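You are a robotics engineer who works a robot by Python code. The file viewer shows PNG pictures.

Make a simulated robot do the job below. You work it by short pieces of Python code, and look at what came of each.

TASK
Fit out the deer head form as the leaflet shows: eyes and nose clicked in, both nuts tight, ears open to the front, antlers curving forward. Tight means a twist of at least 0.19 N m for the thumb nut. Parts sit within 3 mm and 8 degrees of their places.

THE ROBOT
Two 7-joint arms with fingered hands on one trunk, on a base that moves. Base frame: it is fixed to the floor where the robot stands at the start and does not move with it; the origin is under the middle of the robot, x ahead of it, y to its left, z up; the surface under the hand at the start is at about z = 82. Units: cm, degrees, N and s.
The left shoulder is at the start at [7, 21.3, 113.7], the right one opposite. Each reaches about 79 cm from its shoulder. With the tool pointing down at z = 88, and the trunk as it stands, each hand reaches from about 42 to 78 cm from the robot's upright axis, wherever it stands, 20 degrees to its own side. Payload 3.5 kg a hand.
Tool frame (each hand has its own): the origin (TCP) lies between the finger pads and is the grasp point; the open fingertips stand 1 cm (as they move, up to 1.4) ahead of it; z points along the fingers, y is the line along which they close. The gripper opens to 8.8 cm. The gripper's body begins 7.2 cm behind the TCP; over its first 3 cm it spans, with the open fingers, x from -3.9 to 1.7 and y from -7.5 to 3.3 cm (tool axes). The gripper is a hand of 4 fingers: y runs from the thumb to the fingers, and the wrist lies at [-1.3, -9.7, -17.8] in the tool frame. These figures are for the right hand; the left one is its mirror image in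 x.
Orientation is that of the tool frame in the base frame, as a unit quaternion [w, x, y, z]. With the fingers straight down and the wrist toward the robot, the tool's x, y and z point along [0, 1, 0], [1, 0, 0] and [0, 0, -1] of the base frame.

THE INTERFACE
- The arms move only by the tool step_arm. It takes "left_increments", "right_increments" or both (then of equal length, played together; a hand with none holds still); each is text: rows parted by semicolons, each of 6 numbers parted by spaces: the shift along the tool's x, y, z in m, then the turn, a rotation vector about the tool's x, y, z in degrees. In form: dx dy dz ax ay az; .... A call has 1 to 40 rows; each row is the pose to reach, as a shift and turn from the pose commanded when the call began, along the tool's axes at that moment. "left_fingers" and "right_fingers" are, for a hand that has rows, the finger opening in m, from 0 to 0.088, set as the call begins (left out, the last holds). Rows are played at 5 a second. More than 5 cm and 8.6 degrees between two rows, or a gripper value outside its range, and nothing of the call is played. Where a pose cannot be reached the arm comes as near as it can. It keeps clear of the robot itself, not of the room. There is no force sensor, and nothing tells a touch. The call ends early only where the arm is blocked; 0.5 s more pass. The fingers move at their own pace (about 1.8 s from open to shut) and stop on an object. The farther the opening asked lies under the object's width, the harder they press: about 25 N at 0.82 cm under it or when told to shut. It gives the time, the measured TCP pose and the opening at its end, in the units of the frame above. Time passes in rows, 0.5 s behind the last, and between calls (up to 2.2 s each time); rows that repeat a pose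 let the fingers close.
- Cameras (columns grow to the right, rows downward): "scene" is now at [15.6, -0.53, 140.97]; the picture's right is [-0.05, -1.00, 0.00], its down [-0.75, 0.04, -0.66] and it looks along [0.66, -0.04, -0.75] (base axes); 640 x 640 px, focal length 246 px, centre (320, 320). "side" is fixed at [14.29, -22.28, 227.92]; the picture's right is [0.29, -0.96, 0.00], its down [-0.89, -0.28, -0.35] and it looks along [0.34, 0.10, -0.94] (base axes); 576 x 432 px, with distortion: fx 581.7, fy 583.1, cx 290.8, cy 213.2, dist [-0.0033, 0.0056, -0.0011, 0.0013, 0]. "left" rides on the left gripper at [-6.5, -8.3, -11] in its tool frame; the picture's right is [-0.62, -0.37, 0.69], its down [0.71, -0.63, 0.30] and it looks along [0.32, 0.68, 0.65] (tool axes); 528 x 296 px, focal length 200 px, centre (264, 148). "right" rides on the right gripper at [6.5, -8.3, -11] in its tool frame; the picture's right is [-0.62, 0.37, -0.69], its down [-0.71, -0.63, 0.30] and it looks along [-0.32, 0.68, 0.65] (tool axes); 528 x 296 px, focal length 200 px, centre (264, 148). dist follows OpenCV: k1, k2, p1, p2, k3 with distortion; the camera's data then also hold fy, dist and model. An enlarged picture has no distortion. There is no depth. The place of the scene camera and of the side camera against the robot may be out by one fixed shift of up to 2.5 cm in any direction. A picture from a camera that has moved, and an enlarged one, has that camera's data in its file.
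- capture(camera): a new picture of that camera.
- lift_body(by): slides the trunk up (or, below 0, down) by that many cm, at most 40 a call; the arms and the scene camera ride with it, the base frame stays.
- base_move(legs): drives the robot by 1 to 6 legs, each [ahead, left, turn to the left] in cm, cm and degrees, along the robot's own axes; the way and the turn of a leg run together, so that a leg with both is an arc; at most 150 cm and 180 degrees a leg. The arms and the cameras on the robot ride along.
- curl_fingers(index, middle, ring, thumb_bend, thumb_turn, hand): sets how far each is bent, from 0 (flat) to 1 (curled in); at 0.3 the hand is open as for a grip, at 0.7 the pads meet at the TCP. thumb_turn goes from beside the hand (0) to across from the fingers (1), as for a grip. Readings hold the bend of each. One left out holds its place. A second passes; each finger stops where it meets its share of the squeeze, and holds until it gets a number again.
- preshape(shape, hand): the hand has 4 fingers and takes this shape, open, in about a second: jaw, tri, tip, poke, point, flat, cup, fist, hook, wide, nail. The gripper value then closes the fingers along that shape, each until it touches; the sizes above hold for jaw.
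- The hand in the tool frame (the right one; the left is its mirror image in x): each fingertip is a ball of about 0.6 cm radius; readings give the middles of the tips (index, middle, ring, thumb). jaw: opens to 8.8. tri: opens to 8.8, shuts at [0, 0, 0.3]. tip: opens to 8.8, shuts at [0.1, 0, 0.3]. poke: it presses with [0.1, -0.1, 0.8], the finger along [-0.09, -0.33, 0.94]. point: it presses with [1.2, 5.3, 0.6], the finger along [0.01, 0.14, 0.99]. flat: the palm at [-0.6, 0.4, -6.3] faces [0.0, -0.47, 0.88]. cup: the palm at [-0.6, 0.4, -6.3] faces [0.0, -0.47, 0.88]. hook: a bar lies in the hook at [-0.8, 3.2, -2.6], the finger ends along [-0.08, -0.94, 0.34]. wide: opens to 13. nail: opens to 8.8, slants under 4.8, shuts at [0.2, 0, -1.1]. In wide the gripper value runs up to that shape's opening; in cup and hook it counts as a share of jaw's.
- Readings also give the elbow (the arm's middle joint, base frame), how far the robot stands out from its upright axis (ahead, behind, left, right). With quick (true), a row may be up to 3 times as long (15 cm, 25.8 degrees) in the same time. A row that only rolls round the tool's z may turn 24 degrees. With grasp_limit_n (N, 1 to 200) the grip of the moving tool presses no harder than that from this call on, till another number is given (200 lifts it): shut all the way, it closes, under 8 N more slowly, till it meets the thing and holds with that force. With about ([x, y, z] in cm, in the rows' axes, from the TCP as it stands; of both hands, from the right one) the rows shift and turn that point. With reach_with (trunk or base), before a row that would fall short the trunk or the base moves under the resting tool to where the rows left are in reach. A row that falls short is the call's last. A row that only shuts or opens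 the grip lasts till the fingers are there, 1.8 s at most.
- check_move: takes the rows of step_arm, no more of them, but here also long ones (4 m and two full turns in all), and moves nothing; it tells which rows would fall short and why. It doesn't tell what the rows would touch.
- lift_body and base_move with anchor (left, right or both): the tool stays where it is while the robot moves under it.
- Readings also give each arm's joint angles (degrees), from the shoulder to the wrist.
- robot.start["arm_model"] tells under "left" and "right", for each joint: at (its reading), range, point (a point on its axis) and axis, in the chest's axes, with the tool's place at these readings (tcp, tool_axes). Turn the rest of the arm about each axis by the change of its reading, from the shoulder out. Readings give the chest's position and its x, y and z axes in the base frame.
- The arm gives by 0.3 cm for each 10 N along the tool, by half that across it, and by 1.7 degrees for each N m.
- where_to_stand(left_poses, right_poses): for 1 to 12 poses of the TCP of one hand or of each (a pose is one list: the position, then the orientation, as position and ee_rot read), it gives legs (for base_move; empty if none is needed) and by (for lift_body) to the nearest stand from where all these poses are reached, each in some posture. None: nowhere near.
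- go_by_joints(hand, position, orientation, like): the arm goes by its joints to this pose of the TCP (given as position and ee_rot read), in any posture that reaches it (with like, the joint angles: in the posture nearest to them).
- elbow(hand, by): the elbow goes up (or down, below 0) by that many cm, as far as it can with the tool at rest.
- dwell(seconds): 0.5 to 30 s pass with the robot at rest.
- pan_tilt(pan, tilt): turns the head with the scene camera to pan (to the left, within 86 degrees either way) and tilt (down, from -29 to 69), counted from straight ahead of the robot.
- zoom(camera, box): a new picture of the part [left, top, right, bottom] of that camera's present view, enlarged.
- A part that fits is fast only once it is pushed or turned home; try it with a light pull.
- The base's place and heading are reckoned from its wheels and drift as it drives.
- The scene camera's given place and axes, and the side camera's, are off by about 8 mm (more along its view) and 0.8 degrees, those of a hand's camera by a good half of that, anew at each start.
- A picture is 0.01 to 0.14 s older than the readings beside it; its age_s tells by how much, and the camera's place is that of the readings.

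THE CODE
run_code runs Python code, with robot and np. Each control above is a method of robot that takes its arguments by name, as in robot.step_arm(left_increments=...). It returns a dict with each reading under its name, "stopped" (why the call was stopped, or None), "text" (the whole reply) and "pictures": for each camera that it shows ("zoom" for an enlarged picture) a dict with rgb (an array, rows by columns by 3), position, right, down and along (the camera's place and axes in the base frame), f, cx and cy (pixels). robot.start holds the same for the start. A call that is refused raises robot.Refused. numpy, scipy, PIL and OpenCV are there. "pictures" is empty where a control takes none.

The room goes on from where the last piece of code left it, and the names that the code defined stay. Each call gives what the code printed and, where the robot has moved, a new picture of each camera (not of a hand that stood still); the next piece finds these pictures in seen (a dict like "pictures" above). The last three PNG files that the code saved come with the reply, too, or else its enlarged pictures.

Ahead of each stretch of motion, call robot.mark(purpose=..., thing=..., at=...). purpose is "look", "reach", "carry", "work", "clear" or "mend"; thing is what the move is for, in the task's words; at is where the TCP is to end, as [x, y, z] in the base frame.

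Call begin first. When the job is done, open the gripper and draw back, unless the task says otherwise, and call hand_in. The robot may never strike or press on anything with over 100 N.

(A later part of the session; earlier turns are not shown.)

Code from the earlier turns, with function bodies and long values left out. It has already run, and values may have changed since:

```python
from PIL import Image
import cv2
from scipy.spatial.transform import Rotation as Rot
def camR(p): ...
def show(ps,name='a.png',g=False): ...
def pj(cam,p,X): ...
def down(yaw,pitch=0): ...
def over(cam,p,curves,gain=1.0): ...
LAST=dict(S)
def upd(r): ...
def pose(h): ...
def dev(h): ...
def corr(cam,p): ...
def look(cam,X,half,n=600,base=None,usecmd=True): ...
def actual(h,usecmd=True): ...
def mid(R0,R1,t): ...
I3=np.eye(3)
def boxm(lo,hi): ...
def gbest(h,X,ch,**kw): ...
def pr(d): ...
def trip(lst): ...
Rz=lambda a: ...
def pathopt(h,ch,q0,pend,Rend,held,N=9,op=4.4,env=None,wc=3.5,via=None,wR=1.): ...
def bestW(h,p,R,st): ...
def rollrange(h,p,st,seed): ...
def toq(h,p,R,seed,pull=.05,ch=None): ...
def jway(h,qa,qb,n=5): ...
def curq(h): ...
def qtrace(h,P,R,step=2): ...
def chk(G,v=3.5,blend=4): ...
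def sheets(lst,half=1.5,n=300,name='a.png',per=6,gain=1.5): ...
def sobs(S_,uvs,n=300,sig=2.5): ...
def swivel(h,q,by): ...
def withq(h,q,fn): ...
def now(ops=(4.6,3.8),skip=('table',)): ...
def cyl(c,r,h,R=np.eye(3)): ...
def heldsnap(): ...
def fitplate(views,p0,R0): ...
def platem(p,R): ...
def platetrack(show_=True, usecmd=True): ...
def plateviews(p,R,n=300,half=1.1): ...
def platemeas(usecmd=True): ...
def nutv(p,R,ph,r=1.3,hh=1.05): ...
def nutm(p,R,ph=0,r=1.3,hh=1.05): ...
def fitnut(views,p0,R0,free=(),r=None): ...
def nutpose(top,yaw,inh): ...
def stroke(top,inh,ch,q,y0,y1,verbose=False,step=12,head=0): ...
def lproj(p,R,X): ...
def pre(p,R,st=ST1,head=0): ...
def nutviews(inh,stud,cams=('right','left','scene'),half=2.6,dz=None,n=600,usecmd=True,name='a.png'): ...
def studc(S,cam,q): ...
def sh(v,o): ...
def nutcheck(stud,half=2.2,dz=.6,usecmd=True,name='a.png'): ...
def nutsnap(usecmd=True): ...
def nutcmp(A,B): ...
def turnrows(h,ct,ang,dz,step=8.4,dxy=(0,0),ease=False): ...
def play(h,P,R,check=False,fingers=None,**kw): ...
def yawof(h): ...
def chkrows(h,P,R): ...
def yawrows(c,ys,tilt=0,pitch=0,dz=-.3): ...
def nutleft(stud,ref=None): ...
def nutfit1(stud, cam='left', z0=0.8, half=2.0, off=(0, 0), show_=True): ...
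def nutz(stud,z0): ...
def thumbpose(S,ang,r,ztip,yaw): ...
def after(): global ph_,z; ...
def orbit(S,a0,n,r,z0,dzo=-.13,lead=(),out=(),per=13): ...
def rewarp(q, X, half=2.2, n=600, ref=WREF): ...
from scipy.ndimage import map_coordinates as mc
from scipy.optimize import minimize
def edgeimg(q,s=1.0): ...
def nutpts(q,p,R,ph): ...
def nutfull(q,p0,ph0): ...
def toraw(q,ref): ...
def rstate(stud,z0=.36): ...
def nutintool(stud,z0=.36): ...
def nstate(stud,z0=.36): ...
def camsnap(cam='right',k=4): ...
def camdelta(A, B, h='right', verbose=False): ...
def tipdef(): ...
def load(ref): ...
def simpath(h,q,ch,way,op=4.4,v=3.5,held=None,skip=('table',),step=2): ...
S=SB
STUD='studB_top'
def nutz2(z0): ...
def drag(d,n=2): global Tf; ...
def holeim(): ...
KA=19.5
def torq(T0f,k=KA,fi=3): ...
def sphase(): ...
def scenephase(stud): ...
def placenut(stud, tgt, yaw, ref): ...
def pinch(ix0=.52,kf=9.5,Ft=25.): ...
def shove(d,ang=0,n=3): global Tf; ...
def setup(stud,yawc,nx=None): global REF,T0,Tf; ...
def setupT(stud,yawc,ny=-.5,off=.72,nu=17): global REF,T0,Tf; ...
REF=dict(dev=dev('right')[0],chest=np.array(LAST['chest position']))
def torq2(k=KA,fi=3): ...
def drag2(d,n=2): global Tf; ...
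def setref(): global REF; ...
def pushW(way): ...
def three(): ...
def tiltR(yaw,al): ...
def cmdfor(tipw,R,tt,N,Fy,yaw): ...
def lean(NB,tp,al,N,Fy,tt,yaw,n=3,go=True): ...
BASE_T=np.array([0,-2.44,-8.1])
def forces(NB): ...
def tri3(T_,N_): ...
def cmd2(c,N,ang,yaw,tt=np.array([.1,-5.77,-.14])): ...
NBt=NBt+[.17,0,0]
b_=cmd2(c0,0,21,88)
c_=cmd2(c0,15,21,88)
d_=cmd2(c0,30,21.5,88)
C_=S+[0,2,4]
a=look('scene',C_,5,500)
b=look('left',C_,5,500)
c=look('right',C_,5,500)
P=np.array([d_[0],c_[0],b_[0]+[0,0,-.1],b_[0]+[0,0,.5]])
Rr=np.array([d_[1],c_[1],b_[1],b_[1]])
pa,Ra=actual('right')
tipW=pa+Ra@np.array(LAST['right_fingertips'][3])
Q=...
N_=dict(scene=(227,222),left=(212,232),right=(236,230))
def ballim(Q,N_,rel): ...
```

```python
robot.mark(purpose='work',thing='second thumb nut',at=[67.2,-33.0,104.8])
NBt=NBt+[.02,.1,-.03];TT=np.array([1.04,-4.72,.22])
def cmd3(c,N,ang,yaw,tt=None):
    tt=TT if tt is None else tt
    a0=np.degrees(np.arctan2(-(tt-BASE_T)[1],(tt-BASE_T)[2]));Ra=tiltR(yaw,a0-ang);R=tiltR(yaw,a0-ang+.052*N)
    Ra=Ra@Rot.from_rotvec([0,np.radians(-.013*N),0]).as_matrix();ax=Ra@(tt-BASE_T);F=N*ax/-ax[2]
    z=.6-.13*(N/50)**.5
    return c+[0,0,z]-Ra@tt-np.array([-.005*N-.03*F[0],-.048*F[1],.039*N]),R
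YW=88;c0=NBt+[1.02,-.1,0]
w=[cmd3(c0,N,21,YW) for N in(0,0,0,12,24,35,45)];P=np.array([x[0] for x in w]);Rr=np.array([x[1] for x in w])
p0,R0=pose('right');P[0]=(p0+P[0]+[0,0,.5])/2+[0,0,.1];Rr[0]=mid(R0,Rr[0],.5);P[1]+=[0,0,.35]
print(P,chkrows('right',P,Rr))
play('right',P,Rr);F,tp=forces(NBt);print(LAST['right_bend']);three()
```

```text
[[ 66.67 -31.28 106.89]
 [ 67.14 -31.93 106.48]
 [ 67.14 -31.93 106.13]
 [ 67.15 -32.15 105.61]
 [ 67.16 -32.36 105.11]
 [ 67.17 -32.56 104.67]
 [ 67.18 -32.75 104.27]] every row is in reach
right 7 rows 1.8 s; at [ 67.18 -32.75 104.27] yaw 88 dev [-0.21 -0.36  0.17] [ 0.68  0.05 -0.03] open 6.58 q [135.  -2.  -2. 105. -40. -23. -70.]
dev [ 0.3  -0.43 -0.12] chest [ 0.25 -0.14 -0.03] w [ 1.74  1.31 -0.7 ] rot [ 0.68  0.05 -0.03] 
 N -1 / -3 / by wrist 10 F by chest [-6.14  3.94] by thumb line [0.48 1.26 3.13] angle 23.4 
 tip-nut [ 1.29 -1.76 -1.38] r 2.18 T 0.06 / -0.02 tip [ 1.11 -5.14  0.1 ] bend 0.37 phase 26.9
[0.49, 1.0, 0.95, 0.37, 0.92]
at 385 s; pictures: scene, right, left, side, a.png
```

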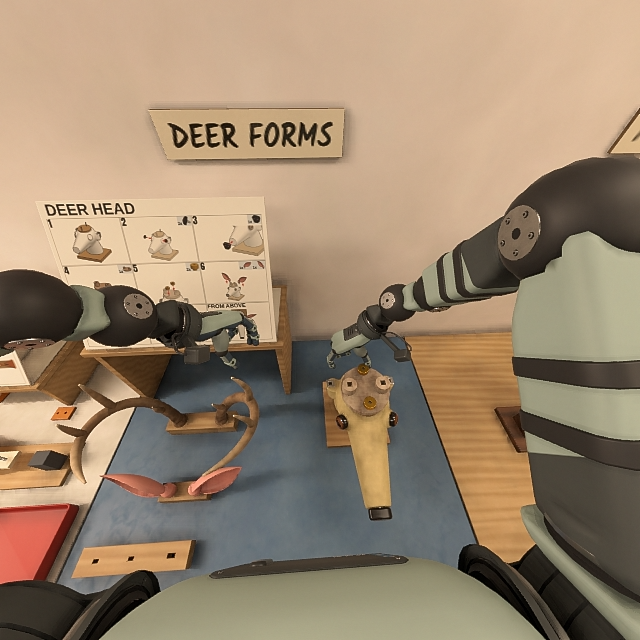

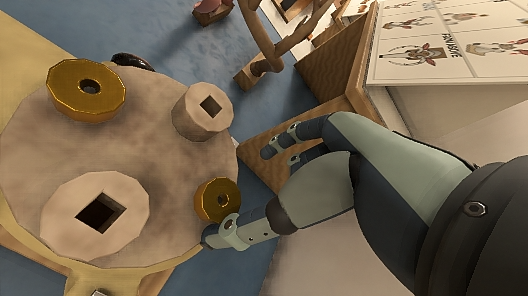

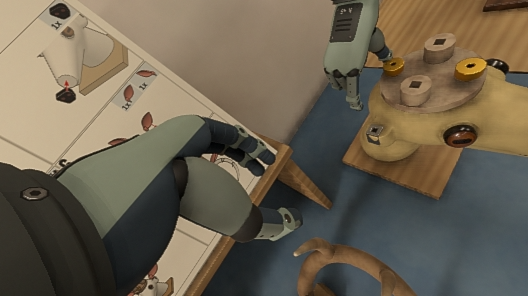

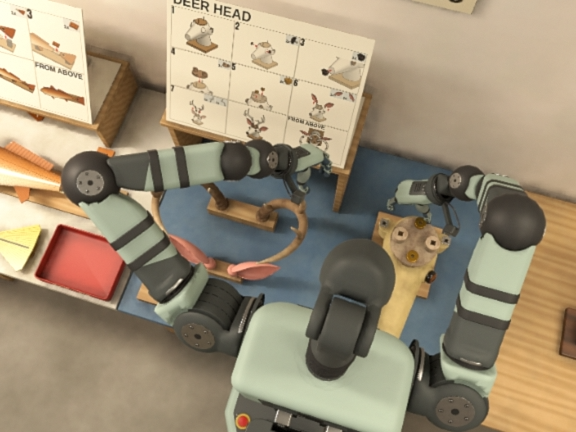

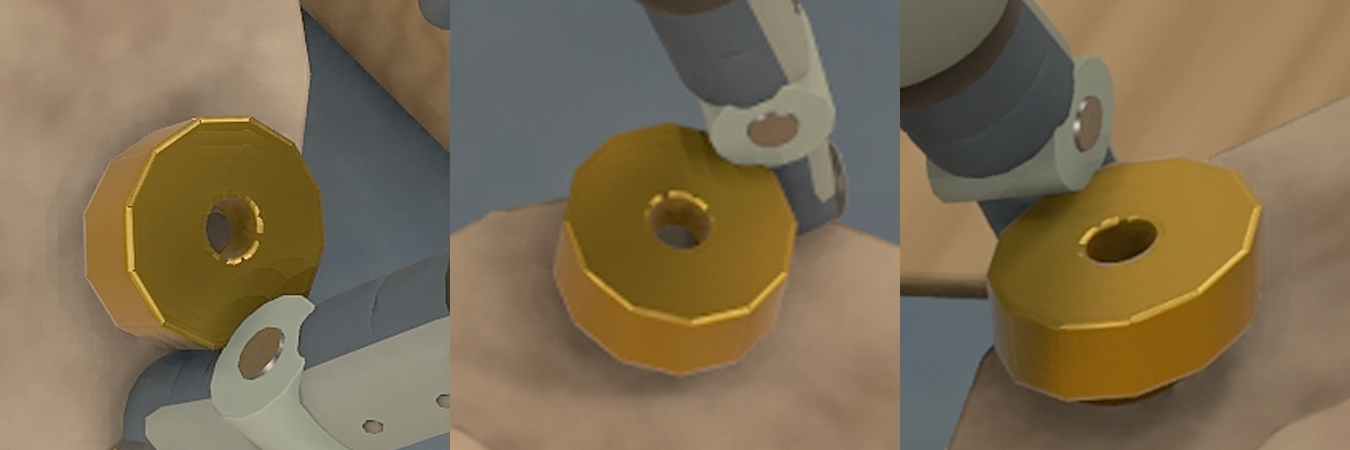

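```python
robot.mark(purpose='mend',thing='second thumb nut',at=[68.6,-35.0,104.6])
p0,R0=pose('right');Rg=down(90);pg=np.array([68.6,-35.0,104.6])
P=np.array([p0+[.6,-.3,.3],p0*.4+pg*.6+[.3,0,.2],pg]);Rr=np.array([mid(R0,Rg,.3),mid(R0,Rg,.7),Rg])
print(chkrows('right',P,Rr));play('right',P,Rr)
upd(robot.curl_fingers(index=1.0,thumb_bend=.32,thumb_turn=1.0,hand='right'))
print(LAST['right_bend'],LAST['right_fingertips'],scenephase(STUD))
pa,Ra=actual('right');C_=pa+Ra@[0,0,-3]
a=look('scene',C_,5,500);b=look('left',C_,5,500);c=look('right',C_,5,500)
show([over('scene',a,[],1.6),over('left',b,[],1.6),over('right',c,[],1.6)],g=True)
```

```text
every row is in reach
right 3 rows 1.2 s; at [ 68.6 -35.  104.6] yaw 90 dev [ 0.07 -0.01  0.01] [-0.34  0.23 -0.09] open 6.32 q [132.   4.  -4. 100. -44. -28. -74.]
[0.79, 1.0, 0.95, 0.33, 0.98] [[0.34, -0.81, -0.99], [-0.78, -0.65, -4.88], [-2.13, -0.65, -4.72], [-0.03, -4.78, 0.23]] 27.3
at 388 s; pictures: scene, right, side, a.png
```

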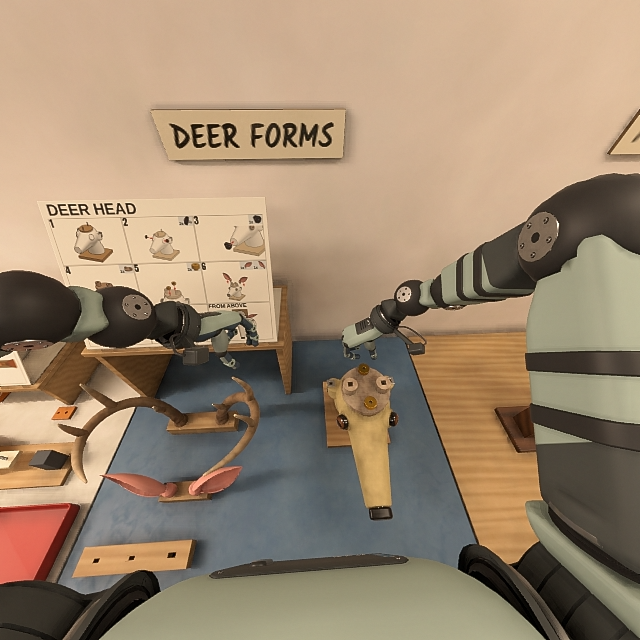

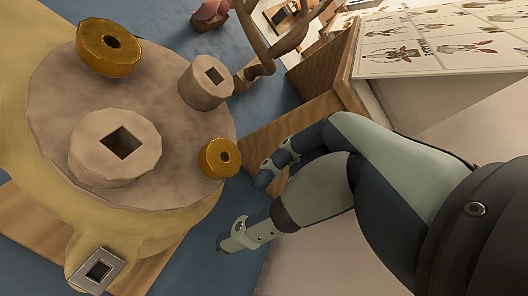

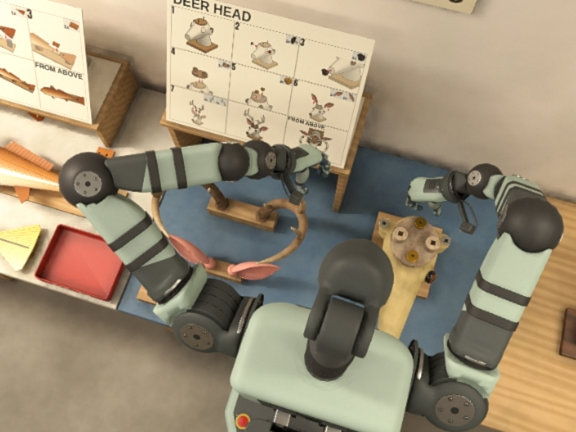

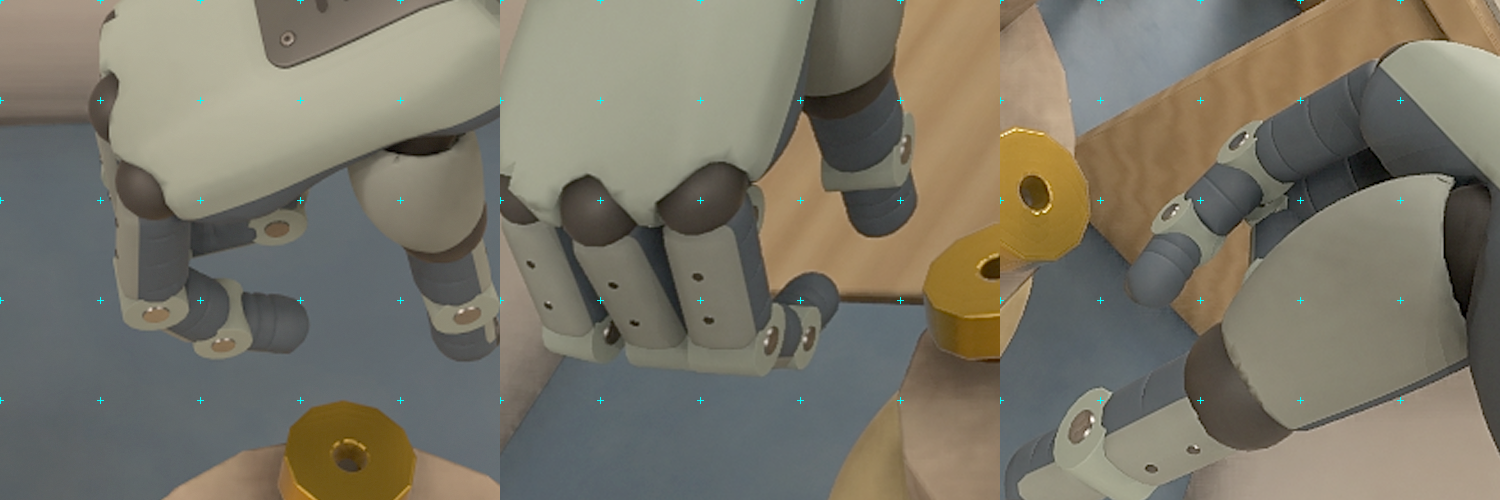

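```python
def inT(X): return Ra.T@(X-pa)
for nm,u1,u2,u3 in [('tip',(279,322),(308,303),(155,278)),('dip',(223,344),(308,337),(171,210)),('pip',(154,314),(270,341),(239,140)),('mcp',(150,185),(205,195),None)]:
    L=[('scene',a,u1),('left',b,u2)]+([('right',c,u3)] if u3 else []);print(nm,inT(trip(L)),inT(trip(L[:2])))
# middle finger DIP pin: on the plane tool x=-0.2
q=corr('scene',a);d=camR(q)@np.array([(277-q['cx'])/q['f'],(229-q['cy'])/q['f'],1]);o=inT(q['position']);d=Ra.T@d
for x in(-.3,-.1,.1): print(o+d*(x-o[0])/d[0])
```

```text
tip [ 0.49 -0.71 -1.04] [ 0.44 -0.77 -0.94]
dip [ 1.17  0.58 -1.42] [ 1.13  0.53 -1.32]
pip [ 1.35  2.11 -2.85] [ 1.34  2.09 -2.79]
mcp [ 0.97  2.44 -6.53] [ 0.97  2.44 -6.53]
[-0.3  -0.56 -3.26]
[-0.1  -0.5  -3.54]
[ 0.1  -0.43 -3.82]
at 388 s; pictures: none, as the robot has not moved
```

```python
robot.mark(purpose='reach',thing='second thumb nut',at=[67.7,-35.7,102.1])
p0,R0=pose('right');YW=110;pg,Rg=placenut(STUD,[3.1,.2,-3.85],YW,NBt)
P=np.array([p0+[.1,0,0],p0+[.1,0,0],p0*.7+pg*.3+[.3,0,.3],p0*.3+pg*.7+[.4,0,.1],pg]);Rr=np.array([mid(R0,Rg,.2),mid(R0,Rg,.45),mid(R0,Rg,.7),mid(R0,Rg,.9),Rg])
print(pg,chkrows('right',P,Rr));print(np.degrees(0),[ (j['range']) for j in robot.start['arm_model']['right']['joints']] if 'joints' in robot.start['arm_model']['right'] else robot.start['arm_model']['right'])
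```

```text
[ 67.9  -35.63 101.93] every row is in reach
0.0 {'at': [155.95, 14.3, 50.84, 67.22, 72.1, -37.56, -40.86], 'range': [[-66.0, 170.0], [-23.0, 147.0], [-147.0, 147.0], [2.0, 144.0], [-84.0, 84.0], [-115.0, 115.0], [-172.0, 172.0]], 'point': [[6.69, -14.56, 0.03], [6.69, -21.3, 0.03], [10.16, -23.49, 7.88], [20.16, -26.42, 25.94], [37.22, -14.69, 34.35], [43.35, -17.57, 31.81], [46.68, -17.57, 27.43]], 'axis': [[0.0, -1.0, -0.0001], [0.9143, 0.0001, -0.405], [0.3924, -0.2471, 0.886], [-0.6458, 0.6118, 0.4567], [-0.1083, 0.5187, -0.8481], [-0.5207, -0.7563, -0.3961], [0.6053, 0.0001, -0.796]], 'slides': [False, False, False, False, False, False, False], 'tcp': [53.11, -16.31, 14.07], 'tool_axes': [[0.0, 1.0, 0.0001], [1.0, 0.0, 0.0044], [0.0044, 0.0001, -1.0]]}
at 388 s; pictures: scene, side
```

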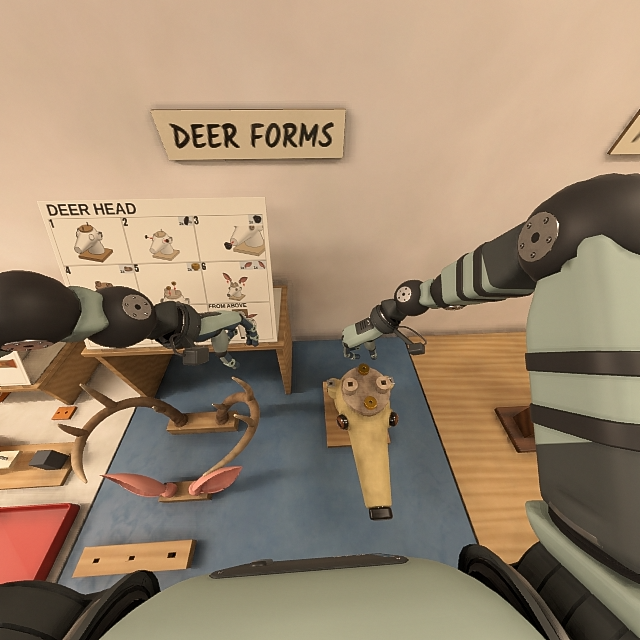

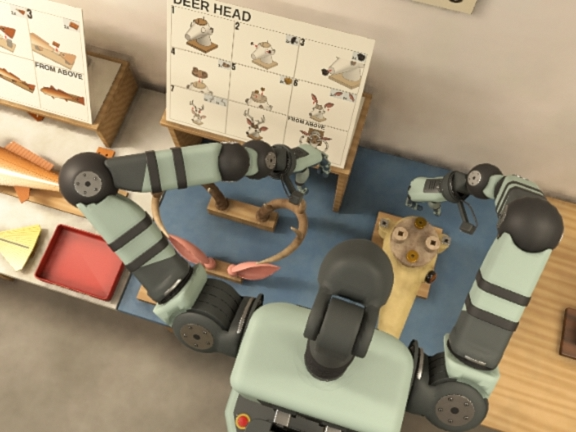

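```python
play('right',P,Rr)
print(LAST['right_bend'],LAST['right_fingertips'],scenephase(STUD))
pa,Ra=actual('right');C_=pa+Ra@[1.5,0,-3.5]
a=look('scene',C_,3.5,500);b=look('left',C_,3.5,500);c=look('right',C_,3.5,500)
show([over('scene',a,[],1.6),over('left',b,[],1.6),over('right',c,[],1.6)],g=True)
```

```text
right 5 rows 1.5 s; at [ 67.9  -35.63 101.93] yaw 110 dev [ 0.13 -0.02 -0.03] [-0.02  0.11 -0.03] open 3.34 q [124.   3.  -5.  91. -49. -40. -86.]
[0.9, 1.0, 0.95, 0.33, 0.99] [[0.28, -1.44, -3.28], [-0.78, -0.65, -4.88], [-2.13, -0.65, -4.72], [-0.03, -4.78, 0.23]] 26.8
at 389 s; pictures: scene, right, side, a.png
```

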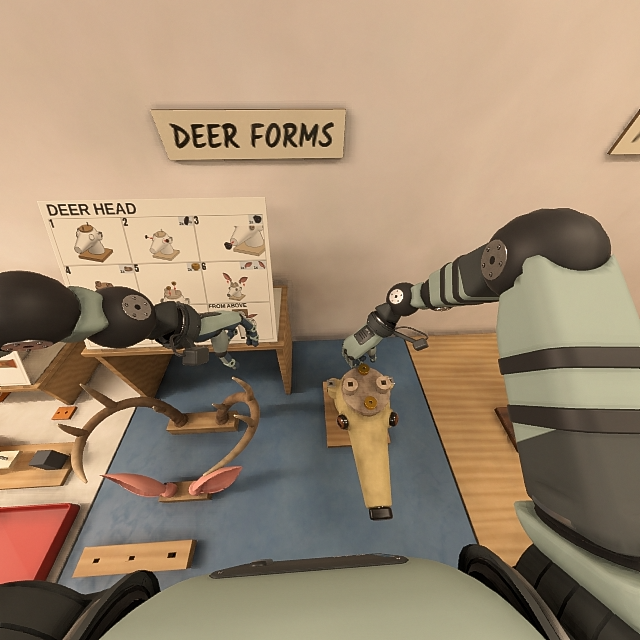

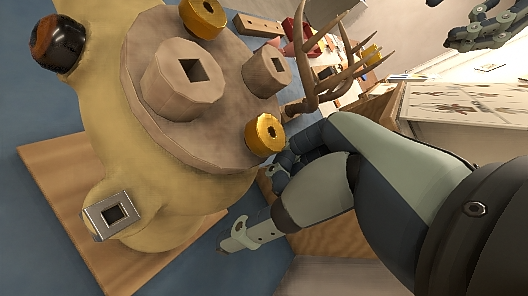

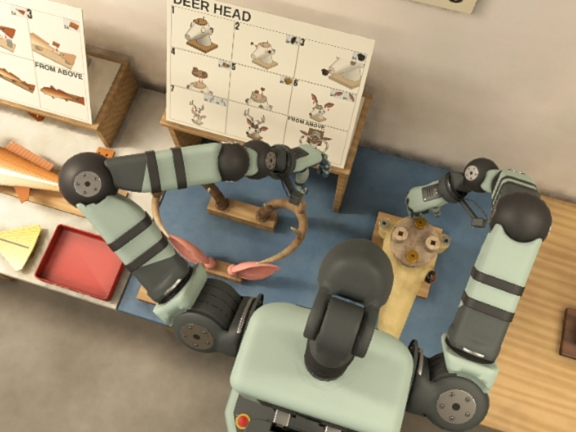

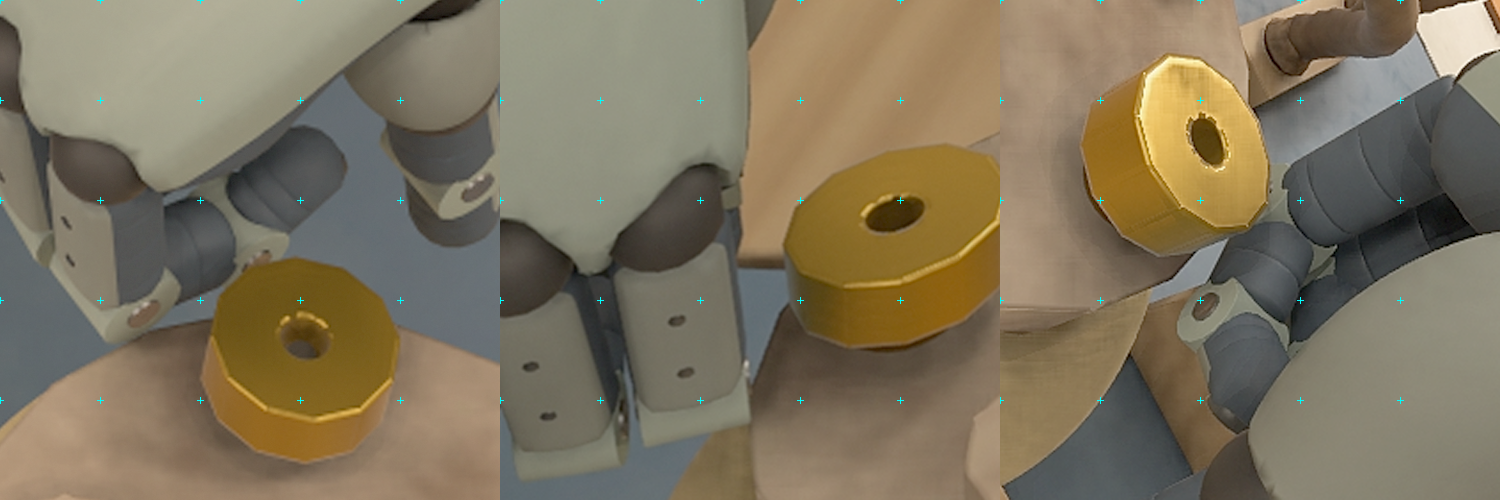

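```python
print('dip',inT(trip([('scene',a,(257,262)),('right',c,(206,305))])))
print('pip',inT(trip([('scene',a,(143,313)),('left',b,(246,372))])),inT(trip([('scene',a,(143,313)),('left',b,(246,372)),('right',c,(272,182))])))
print('tip',inT(trip([('scene',a,(305,168)),('right',c,(250,392))])))
print('nut',inT(trip([('scene',a,(304,335)),('left',b,(393,213)),('right',c,(207,141))])),inT(trip([('scene',a,(304,335)),('right',c,(207,141))])),inT(NBt))
```

```text
dip [ 1.17 -0.43 -2.52]
pip [ 1.48  1.6  -2.8 ] [ 1.53  1.79 -3.09]
tip [ 0.4  -1.55 -3.21]
nut [ 3.19  0.23 -3.92] [ 3.2   0.19 -3.98] [ 3.05  0.22 -3.86]
at 389 s; pictures: none, as the robot has not moved
```

```python
robot.mark(purpose='work',thing='second thumb nut',at=[65.0,-36.6,102.5])
setref();NBr=pa+Ra@np.array([3.17,.21,-3.92]);print(NBr,NBt)
def rack(NB,yaw,N,Ft,t=(2.53,.35,-3.42),sg=1):
    R=down(yaw);F=R@np.array([sg*N,-sg*Ft,0])
    return NB-R@np.array(t,float)+R@np.array([sg*N*.061,-sg*Ft*.075,0])+[0,0,-.003*F[0]],R
def rackF(NB,sg=1,fi=0):
    p,R=pose('right');dv,rv=dev('right');d=R@dv-REF['devW'];dc=np.array(LAST['chest position'])-REF['chest'];dt=R.T@d;ct=R.T@dc
    print('dev',dt,'chest',ct,'rot',rv,'\n N %.0f / %.0f  Ft %.0f / %.0f'%(-sg*dt[0]*KA,-sg*ct[0]*30,sg*dt[1]*KA,sg*ct[1]*30),'nut in tool',R.T@(NB-p-d),'tips',LAST['right_fingertips'][:3],'bend',LAST['right_bend'],'phase',scenephase(STUD))
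def view3(off=(1.5,0,-3.2),half=3.2):
    global a,b,c,pa,Ra
    pa,Ra=actual('right');C_=pa+Ra@np.array(off,float)
    a=look('scene',C_,half,500);b=look('left',C_,half,500);c=look('right',C_,half,500)
    show([over('scene',a,[],1.6),over('left',b,[],1.6),over('right',c,[],1.6)],g=True)
w=[rack(NBr,116,0,0,(2.95,.3,-3.55)),rack(NBr,121,0,0,(2.6,.35,-3.42)),rack(NBr,121,9,1),rack(NBr,121,17,3),rack(NBr,121,25,5)]
P=np.array([x[0] for x in w]);Rr=np.array([x[1] for x in w]);print(P,chkrows('right',P,Rr))
play('right',P,Rr);rackF(NBr);view3()
```

```text
[ 64.81 -36.55 105.85] [ 64.92 -36.51 105.78]
[[ 67.59 -35.53 102.3 ]
 [ 67.22 -35.51 102.43]
 [ 66.72 -35.9  102.45]
 [ 66.38 -36.28 102.47]
 [ 66.04 -36.66 102.48]] every row is in reach
right 5 rows 1.5 s; at [ 66.04 -36.66 102.48] yaw 121 dev [-1.18  0.31  0.04] [0.32 0.56 0.04] open 5.04 q [124.   1.  -7.  90. -52. -45. -92.]
dev [-1.31  0.31  0.07] chest [-0.77  0.26  0.19] rot [0.32 0.56 0.04] 
 N 26 / 23  Ft 6 / 8 nut in tool [ 2.31  0.42 -3.43] tips [[0.49, -0.56, -4.82], [-0.78, -0.65, -4.88], [-2.13, -0.65, -4.72]] bend [0.99, 1.0, 0.95, 0.33, 0.99] phase 25.3
at 391 s; pictures: scene, right, left, side, a.png
```

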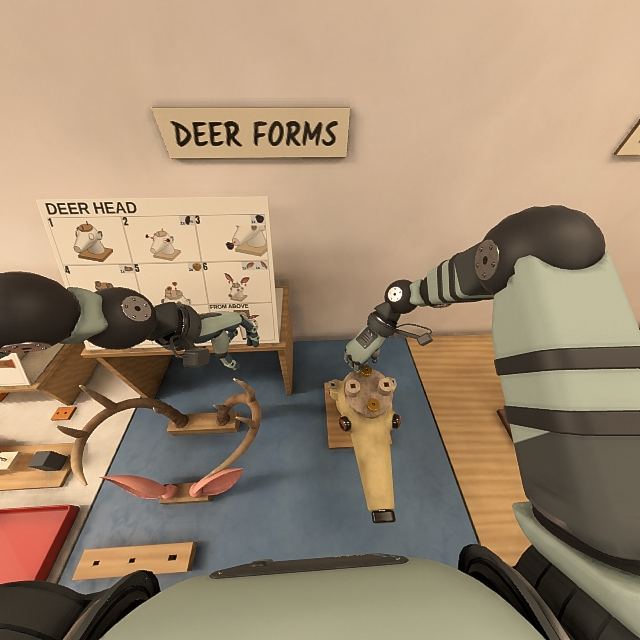

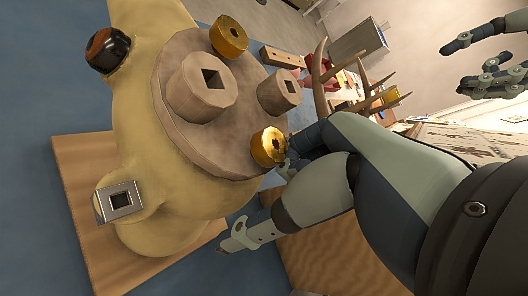

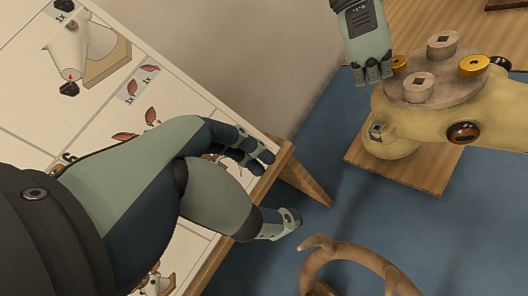

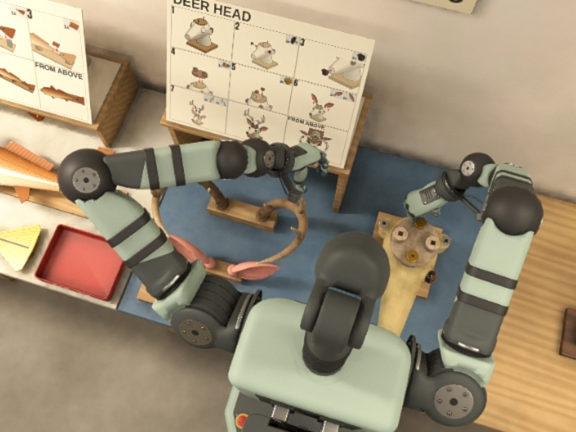

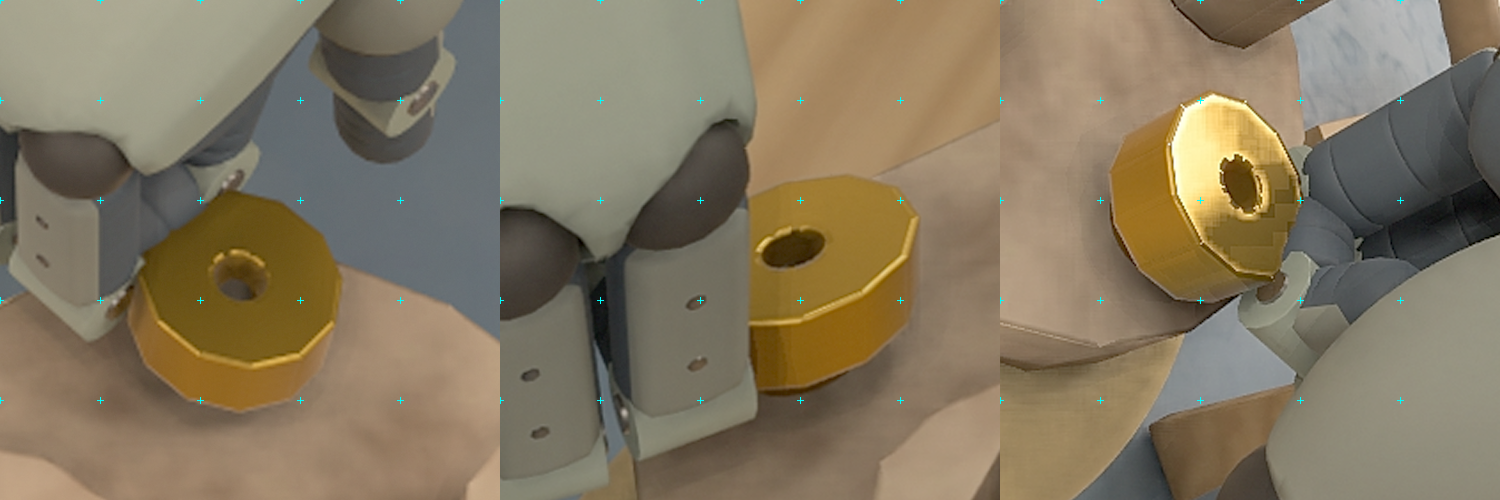

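```python
def phase3():
    # nut phase from each camera, fitted on the visible part of the rim
    out=[]
    for cam in('scene','left','right'):
        q=look(cam,S+[0,0,0],2.4,600);best_=None
        for ph0 in(0,10,20):
            x=np.array([0,0,ph0],float)
            for s in(10,4,1.5):
                E=edgeimg(q,s);f=lambda x:-mc(E,(nutpts(q,S+[0,0,.4],I3,x[2])+x[:2]).T[::-1],order=1).mean()
                o=minimize(f,x,method='Nelder-Mead',options=dict(initial_simplex=x+np.vstack([np.zeros(3),np.diag([6,6,3])])));x=o.x
            if best_ is None or o.fun<best_.fun: best_=o
        out.append(round(best_.x[2]%30,1))
    return out
print(phase3())
def pushT(way,dyaw=None):
    p0,R0=pose('right');P=p0+np.array(way,float)@R0.T;play('right',P,np.array([R0]*len(P)))
pushT([[.35,-.12,-.02],[.65,-.26,-.04],[.95,-.42,-.05]]);rackF(NBr);print(phase3());view3()
```

```text
[np.float64(25.7), np.float64(25.8), np.float64(23.1)]
right 3 rows 1.1 s; at [ 65.44 -37.51 102.53] yaw 121 dev [-2.11  0.52  0.06] [0.53 1.1  0.4 ] open 4.88 q [125.   1.  -8.  92. -53. -45. -92.]
dev [-2.24  0.52  0.09] chest [-1.25  0.44  0.03] rot [0.53 1.1  0.4 ] 
 N 44 / 38  Ft 10 / 13 nut in tool [ 2.29  0.63 -3.4 ] tips [[0.55, -0.66, -4.61], [-0.78, -0.65, -4.88], [-2.13, -0.65, -4.72]] bend [0.98, 1.0, 0.95, 0.33, 0.99] phase 26.6
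[np.float64(26.3), np.float64(27.2), np.float64(25.2)]
at 392 s; pictures: scene, side, a.png
```

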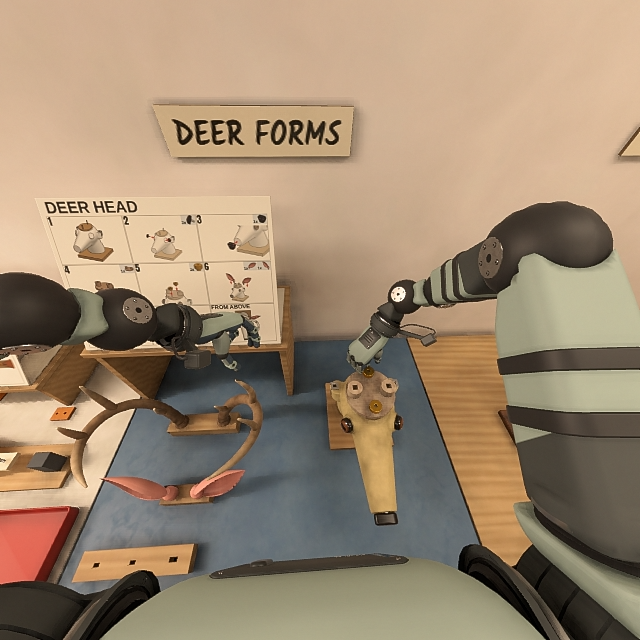

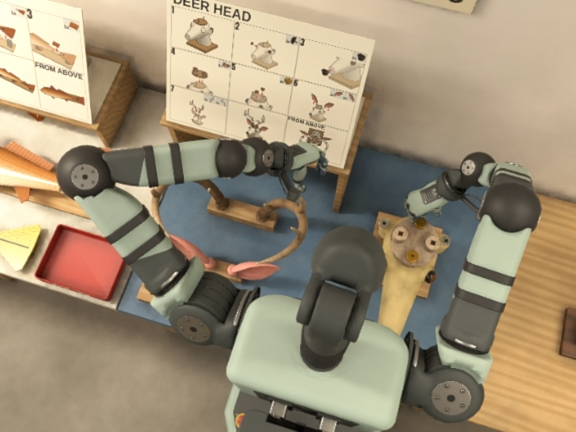

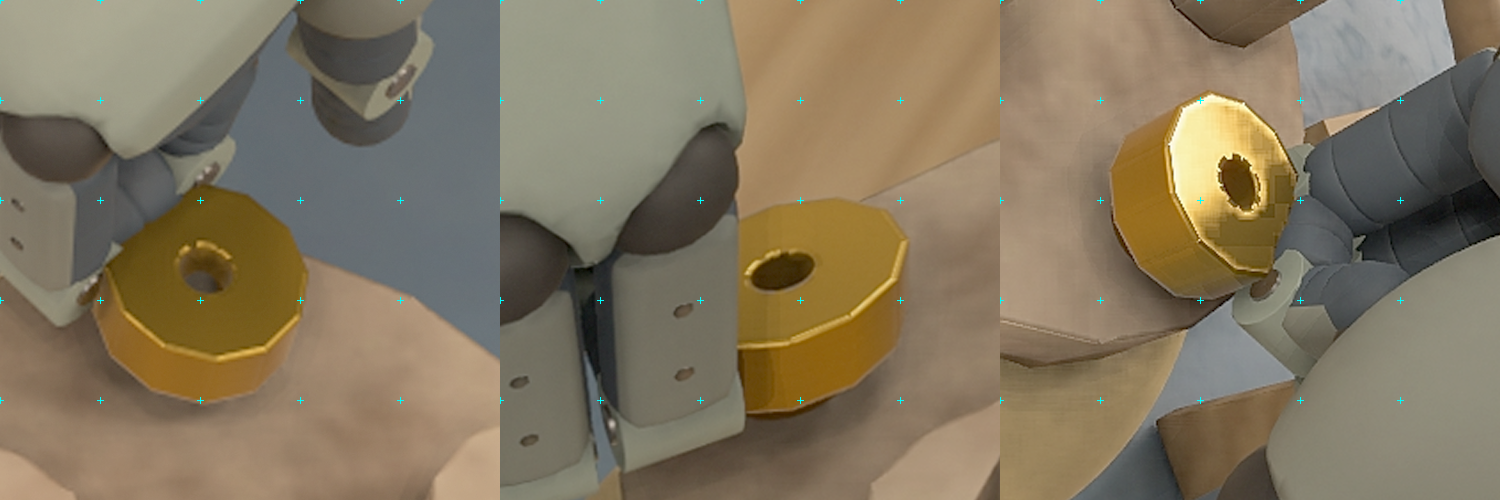

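```python
c_prev=look('right',S,2.6,500)
pushT([[.1,-.25,0],[.2,-.5,-.01]]);rackF(NBr);print(phase3());view3()
```

```text
right 2 rows 0.8 s; at [ 65.53 -38.04 102.54] yaw 121 dev [-1.2   1.12 -0.74] [0.95 0.86 0.87] open 5.62 q [125.   1.  -7.  91. -52. -46. -90.]
STOPPED stopped in row 2 (right hand): the arm was blocked; the commanded pose is now the measured one time: 392.6
left_position: [61.48, -12.04, 117.22]
left_ee_rot: [0.072, 0.837, 0.531, -0.106]
left_opening: 4.05
left_shape: tri
left_bend: [0.52, 0.52, 0.95, 0.53, 1.0]
left_fingertips: [[-0.72, 2.55, 0.25], [0.83, 2.52, 0.26], [2.1, -0.56, -4.72], [0.04, -2.64, 0.19]]
left_joint angles: [148.2, 51.5, 50.7, 134.4, 40.5, -5.7, -24.6]
left_elbow: [39.9, 18.91, 143.25]
right_position: [65.62, -35.92, 103.28]
right_ee_rot: [-0.005, -0.262, 0.965, -0.01]
right_opening: 5.62
right_shape: fingers
right_bend: [1.0, 1.0, 0.95, 0.33, 0.99]
right_fingertips: [[0.44, -0.39, -5.41], [-0.78, -0.65, -4.88],
dev [-0.13 -0.    0.03] chest [ 0.38  0.26 -0.08] rot [0. 0. 0.] 
 N 3 / -12  Ft -0 / 8 nut in tool [ 1.24  0.47 -2.58] tips [[0.44, -0.39, -5.41], [-0.78, -0.65, -4.88], [-2.13, -0.65, -4.72]] bend [1.0, 1.0, 0.95, 0.33, 0.99] phase 27.1
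[np.float64(26.9), np.float64(26.3), np.float64(25.9)]
at 393 s; pictures: scene, right, left, side, a.png
```

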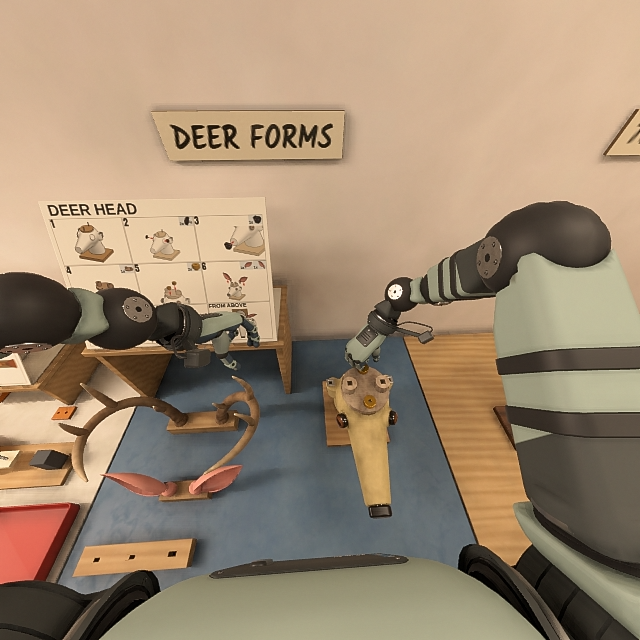

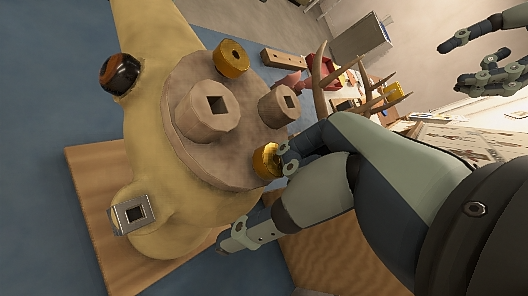

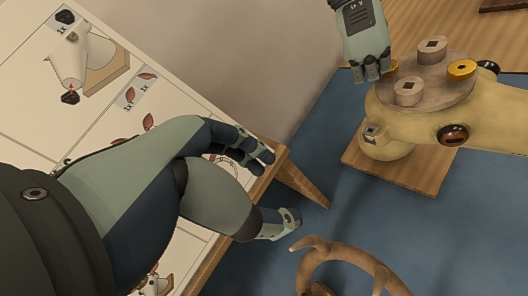

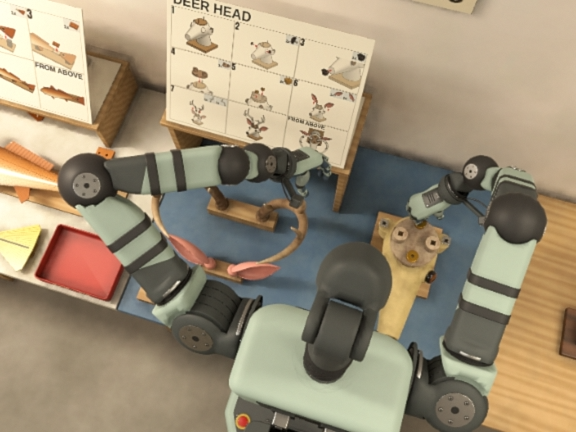

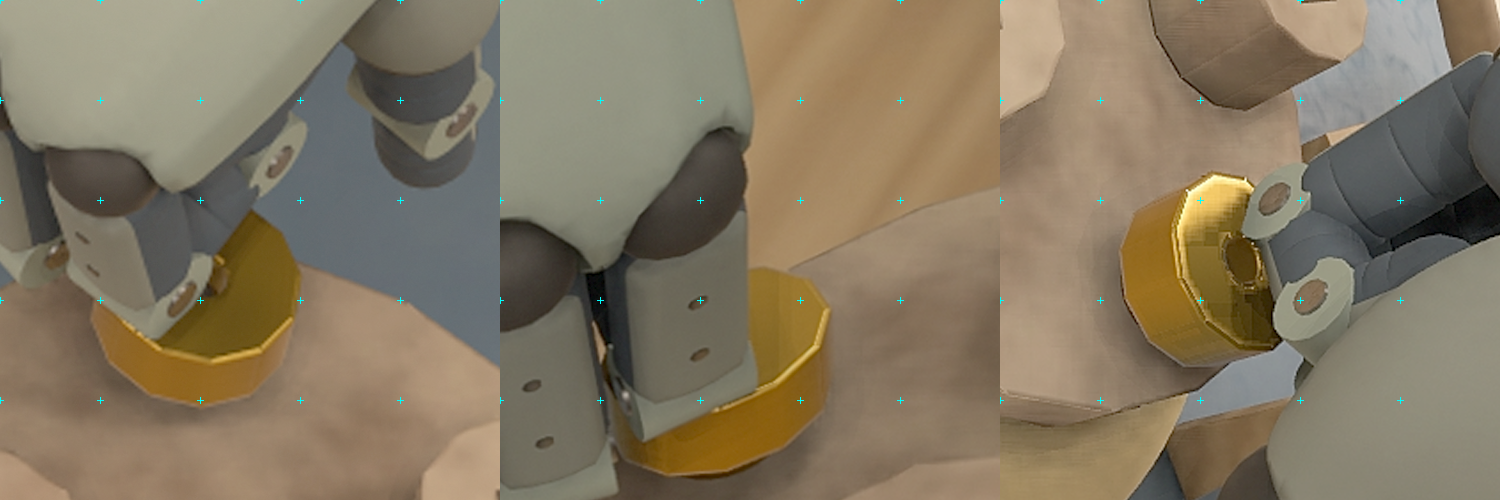

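```python
print(pose('right')[0],yawof('right'),pose('right')[1][:,2])
print('pip',inT(trip([('scene',a,(181,298)),('right',c,(274,198))])))
print('dip',inT(trip([('scene',a,(281,160)),('right',c,(311,297))])))
print('nut',inT(trip([('scene',a,(198,272)),('right',c,(241,262))])),inT(NBr))
```

```text
[ 65.99 -36.46 103.28] 120.13544878040585 [-0.   -0.02 -1.  ]
pip [ 1.49  1.14 -3.11]
dip [ 1.06 -0.74 -4.13]
nut [ 1.11  0.43 -2.53] [ 1.03  0.47 -2.57]
at 393 s; pictures: none, as the robot has not moved
```

```python
robot.mark(purpose='mend',thing='second thumb nut',at=[65.8,-37.3,102.2])
def rack(NB,yaw,N,Ft,gap=0,dz=0,sg=1,al=10,c=(1.08,.45,-3.3),depth=.52):
    # c: the point of the finger's side that meets the rim, in the tool
    R=tiltR(yaw,al);D=down(yaw);F=D@np.array([sg*N,-sg*Ft,0])
    cw=NB+D@np.array([-sg*(1.27+gap),0,depth-dz])
    return cw-R@np.array(c,float)+D@np.array([sg*N*.054,-sg*Ft*.064,0])+[0,0,-.002*F[0]],R
YW=118;p0,R0=pose('right')
w=[rack(NBr,YW,0,0,.35,1.0,al=3),rack(NBr,YW,0,0,.6,.3,al=8),rack(NBr,YW,0,0,.35,0),rack(NBr,YW,0,0),rack(NBr,YW,10,3),rack(NBr,YW,20,7),rack(NBr,YW,30,12)]
P=np.array([x[0] for x in w]);Rr=np.array([x[1] for x in w]);print(p0,P,chkrows('right',P,Rr))
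play('right',P,Rr)
def rackF(NB,sg=1):
    p,R=pose('right');dv,rv=dev('right');d=R@dv-REF['devW'];dc=np.array(LAST['chest position'])-REF['chest'];D=down(yawof('right'));dt=D.T@d;ct=D.T@dc
    print('dev',dt,'chest',ct,'rot',rv,'\n N %.0f / %.0f  Ft %.0f / %.0f'%(-sg*dt[0]*KA,-sg*ct[0]*30,sg*dt[1]*KA,sg*ct[1]*30),'nut in tool',R.T@(NB-p-d),'tips',LAST['right_fingertips'][:3],'bend',LAST['right_bend'],'phase',phase3())
rackF(NBr);view3()
```

```text
[ 65.99 -36.46 103.28] [[ 67.32 -35.53 103.01]
 [ 67.41 -35.16 102.3 ]
 [ 67.13 -35.17 102.  ]
 [ 66.82 -35.33 102.  ]
 [ 66.44 -35.76 102.01]
 [ 66.08 -36.24 102.03]
 [ 65.75 -36.77 102.04]] every row is in reach
right 7 rows 1.8 s; at [ 65.75 -36.77 102.04] yaw 118 dev [-1.51  0.35  0.58] [0.07 0.43 0.3 ] open 5.58 q [117.  10.  -2.  84. -57. -50. -88.]
dev [-1.64  0.44  0.54] chest [-0.8   0.29  0.1 ] rot [0.07 0.43 0.3 ] 
 N 32 / 24  Ft 9 / 9 nut in tool [ 2.37  0.95 -4.24] tips [[0.33, -0.36, -5.34], [-0.78, -0.65, -4.88], [-2.13, -0.65, -4.72]] bend [1.0, 1.0, 0.95, 0.33, 0.99] phase [np.float64(25.7), np.float64(26.5), np.float64(26.9)]
at 394 s; pictures: scene, right, left, side, a.png
```

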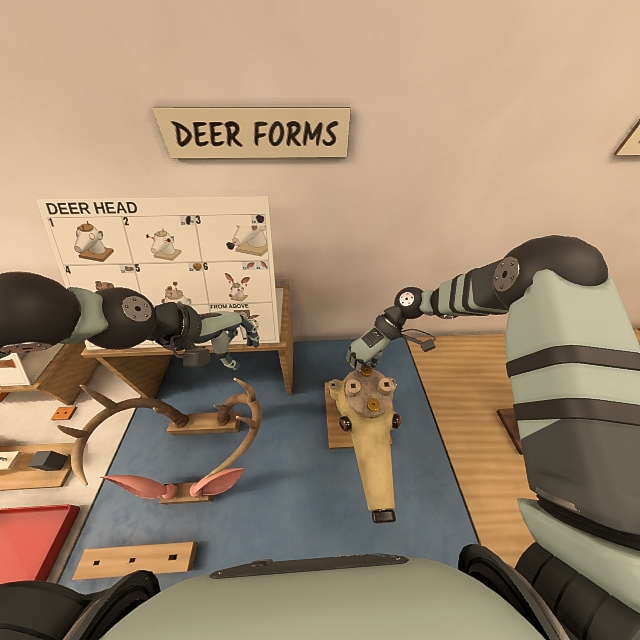

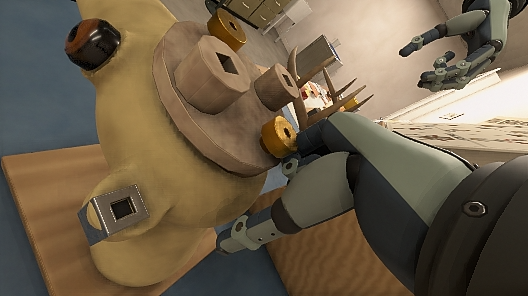

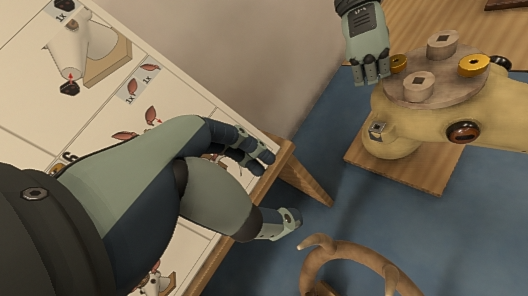

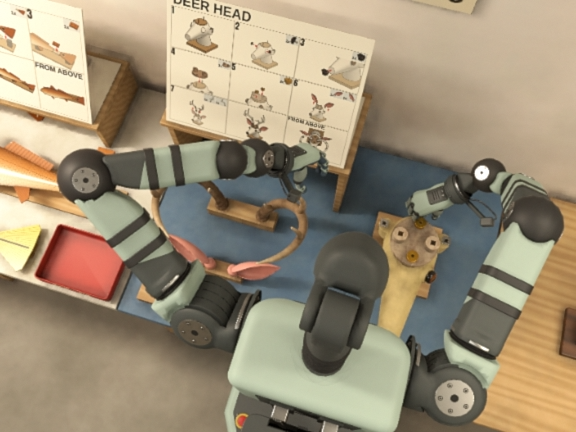

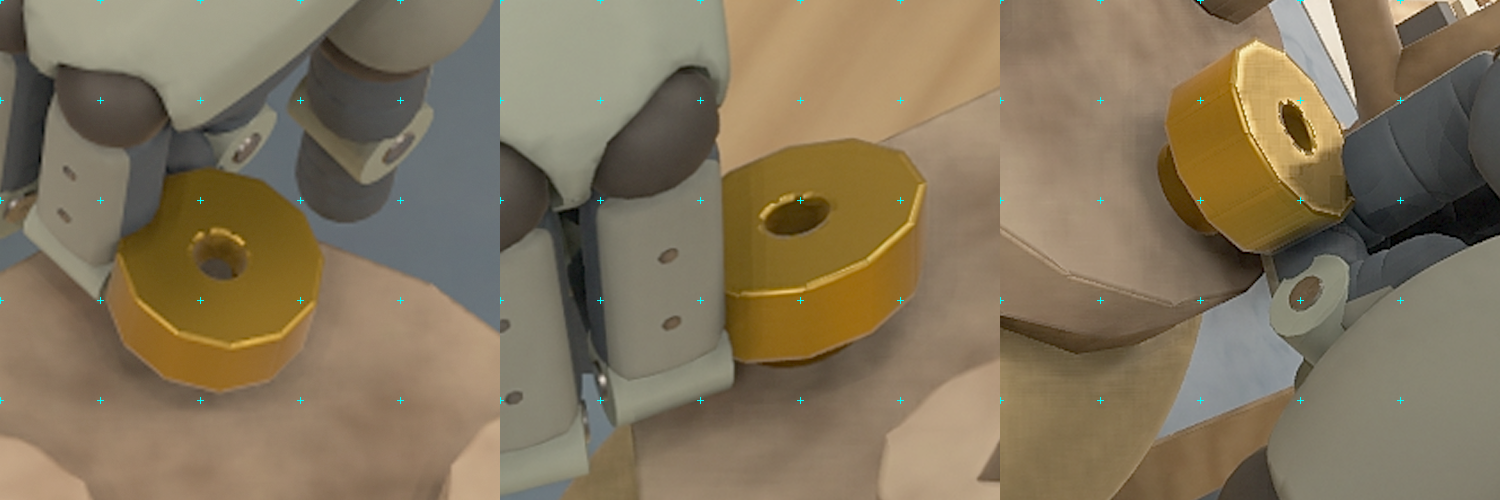

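```python
robot.mark(purpose='work',thing='second thumb nut',at=[65.5,-38.3,102.2])
def pushD(way):
    p0,R0=pose('right');D=down(yawof('right'));P=p0+np.array(way,float)@D.T;play('right',P,np.array([R0]*len(P)))
pushD([[.3,-.2,-.05],[.55,-.5,-.1],[.72,-.8,-.15]]);rackF(NBr);view3()
```

```text
right 3 rows 1.0 s; at [ 65.49 -37.82 102.19] yaw 118 dev [-2.18  0.69  0.81] [0.73 1.   1.19] open 5.51 q [118.  11.  -3.  85. -57. -50. -88.]
dev [-2.31  0.82  0.71] chest [-1.17  0.67  0.01] rot [0.73 1.   1.19] 
 N 45 / 35  Ft 16 / 20 nut in tool [ 2.32  1.37 -4.19] tips [[0.52, -0.29, -5.15], [-0.78, -0.65, -4.88], [-2.13, -0.65, -4.72]] bend [1.0, 1.0, 0.95, 0.33, 0.99] phase [np.float64(26.0), np.float64(27.0), np.float64(22.7)]
at 395 s; pictures: scene, right, side, a.png
```

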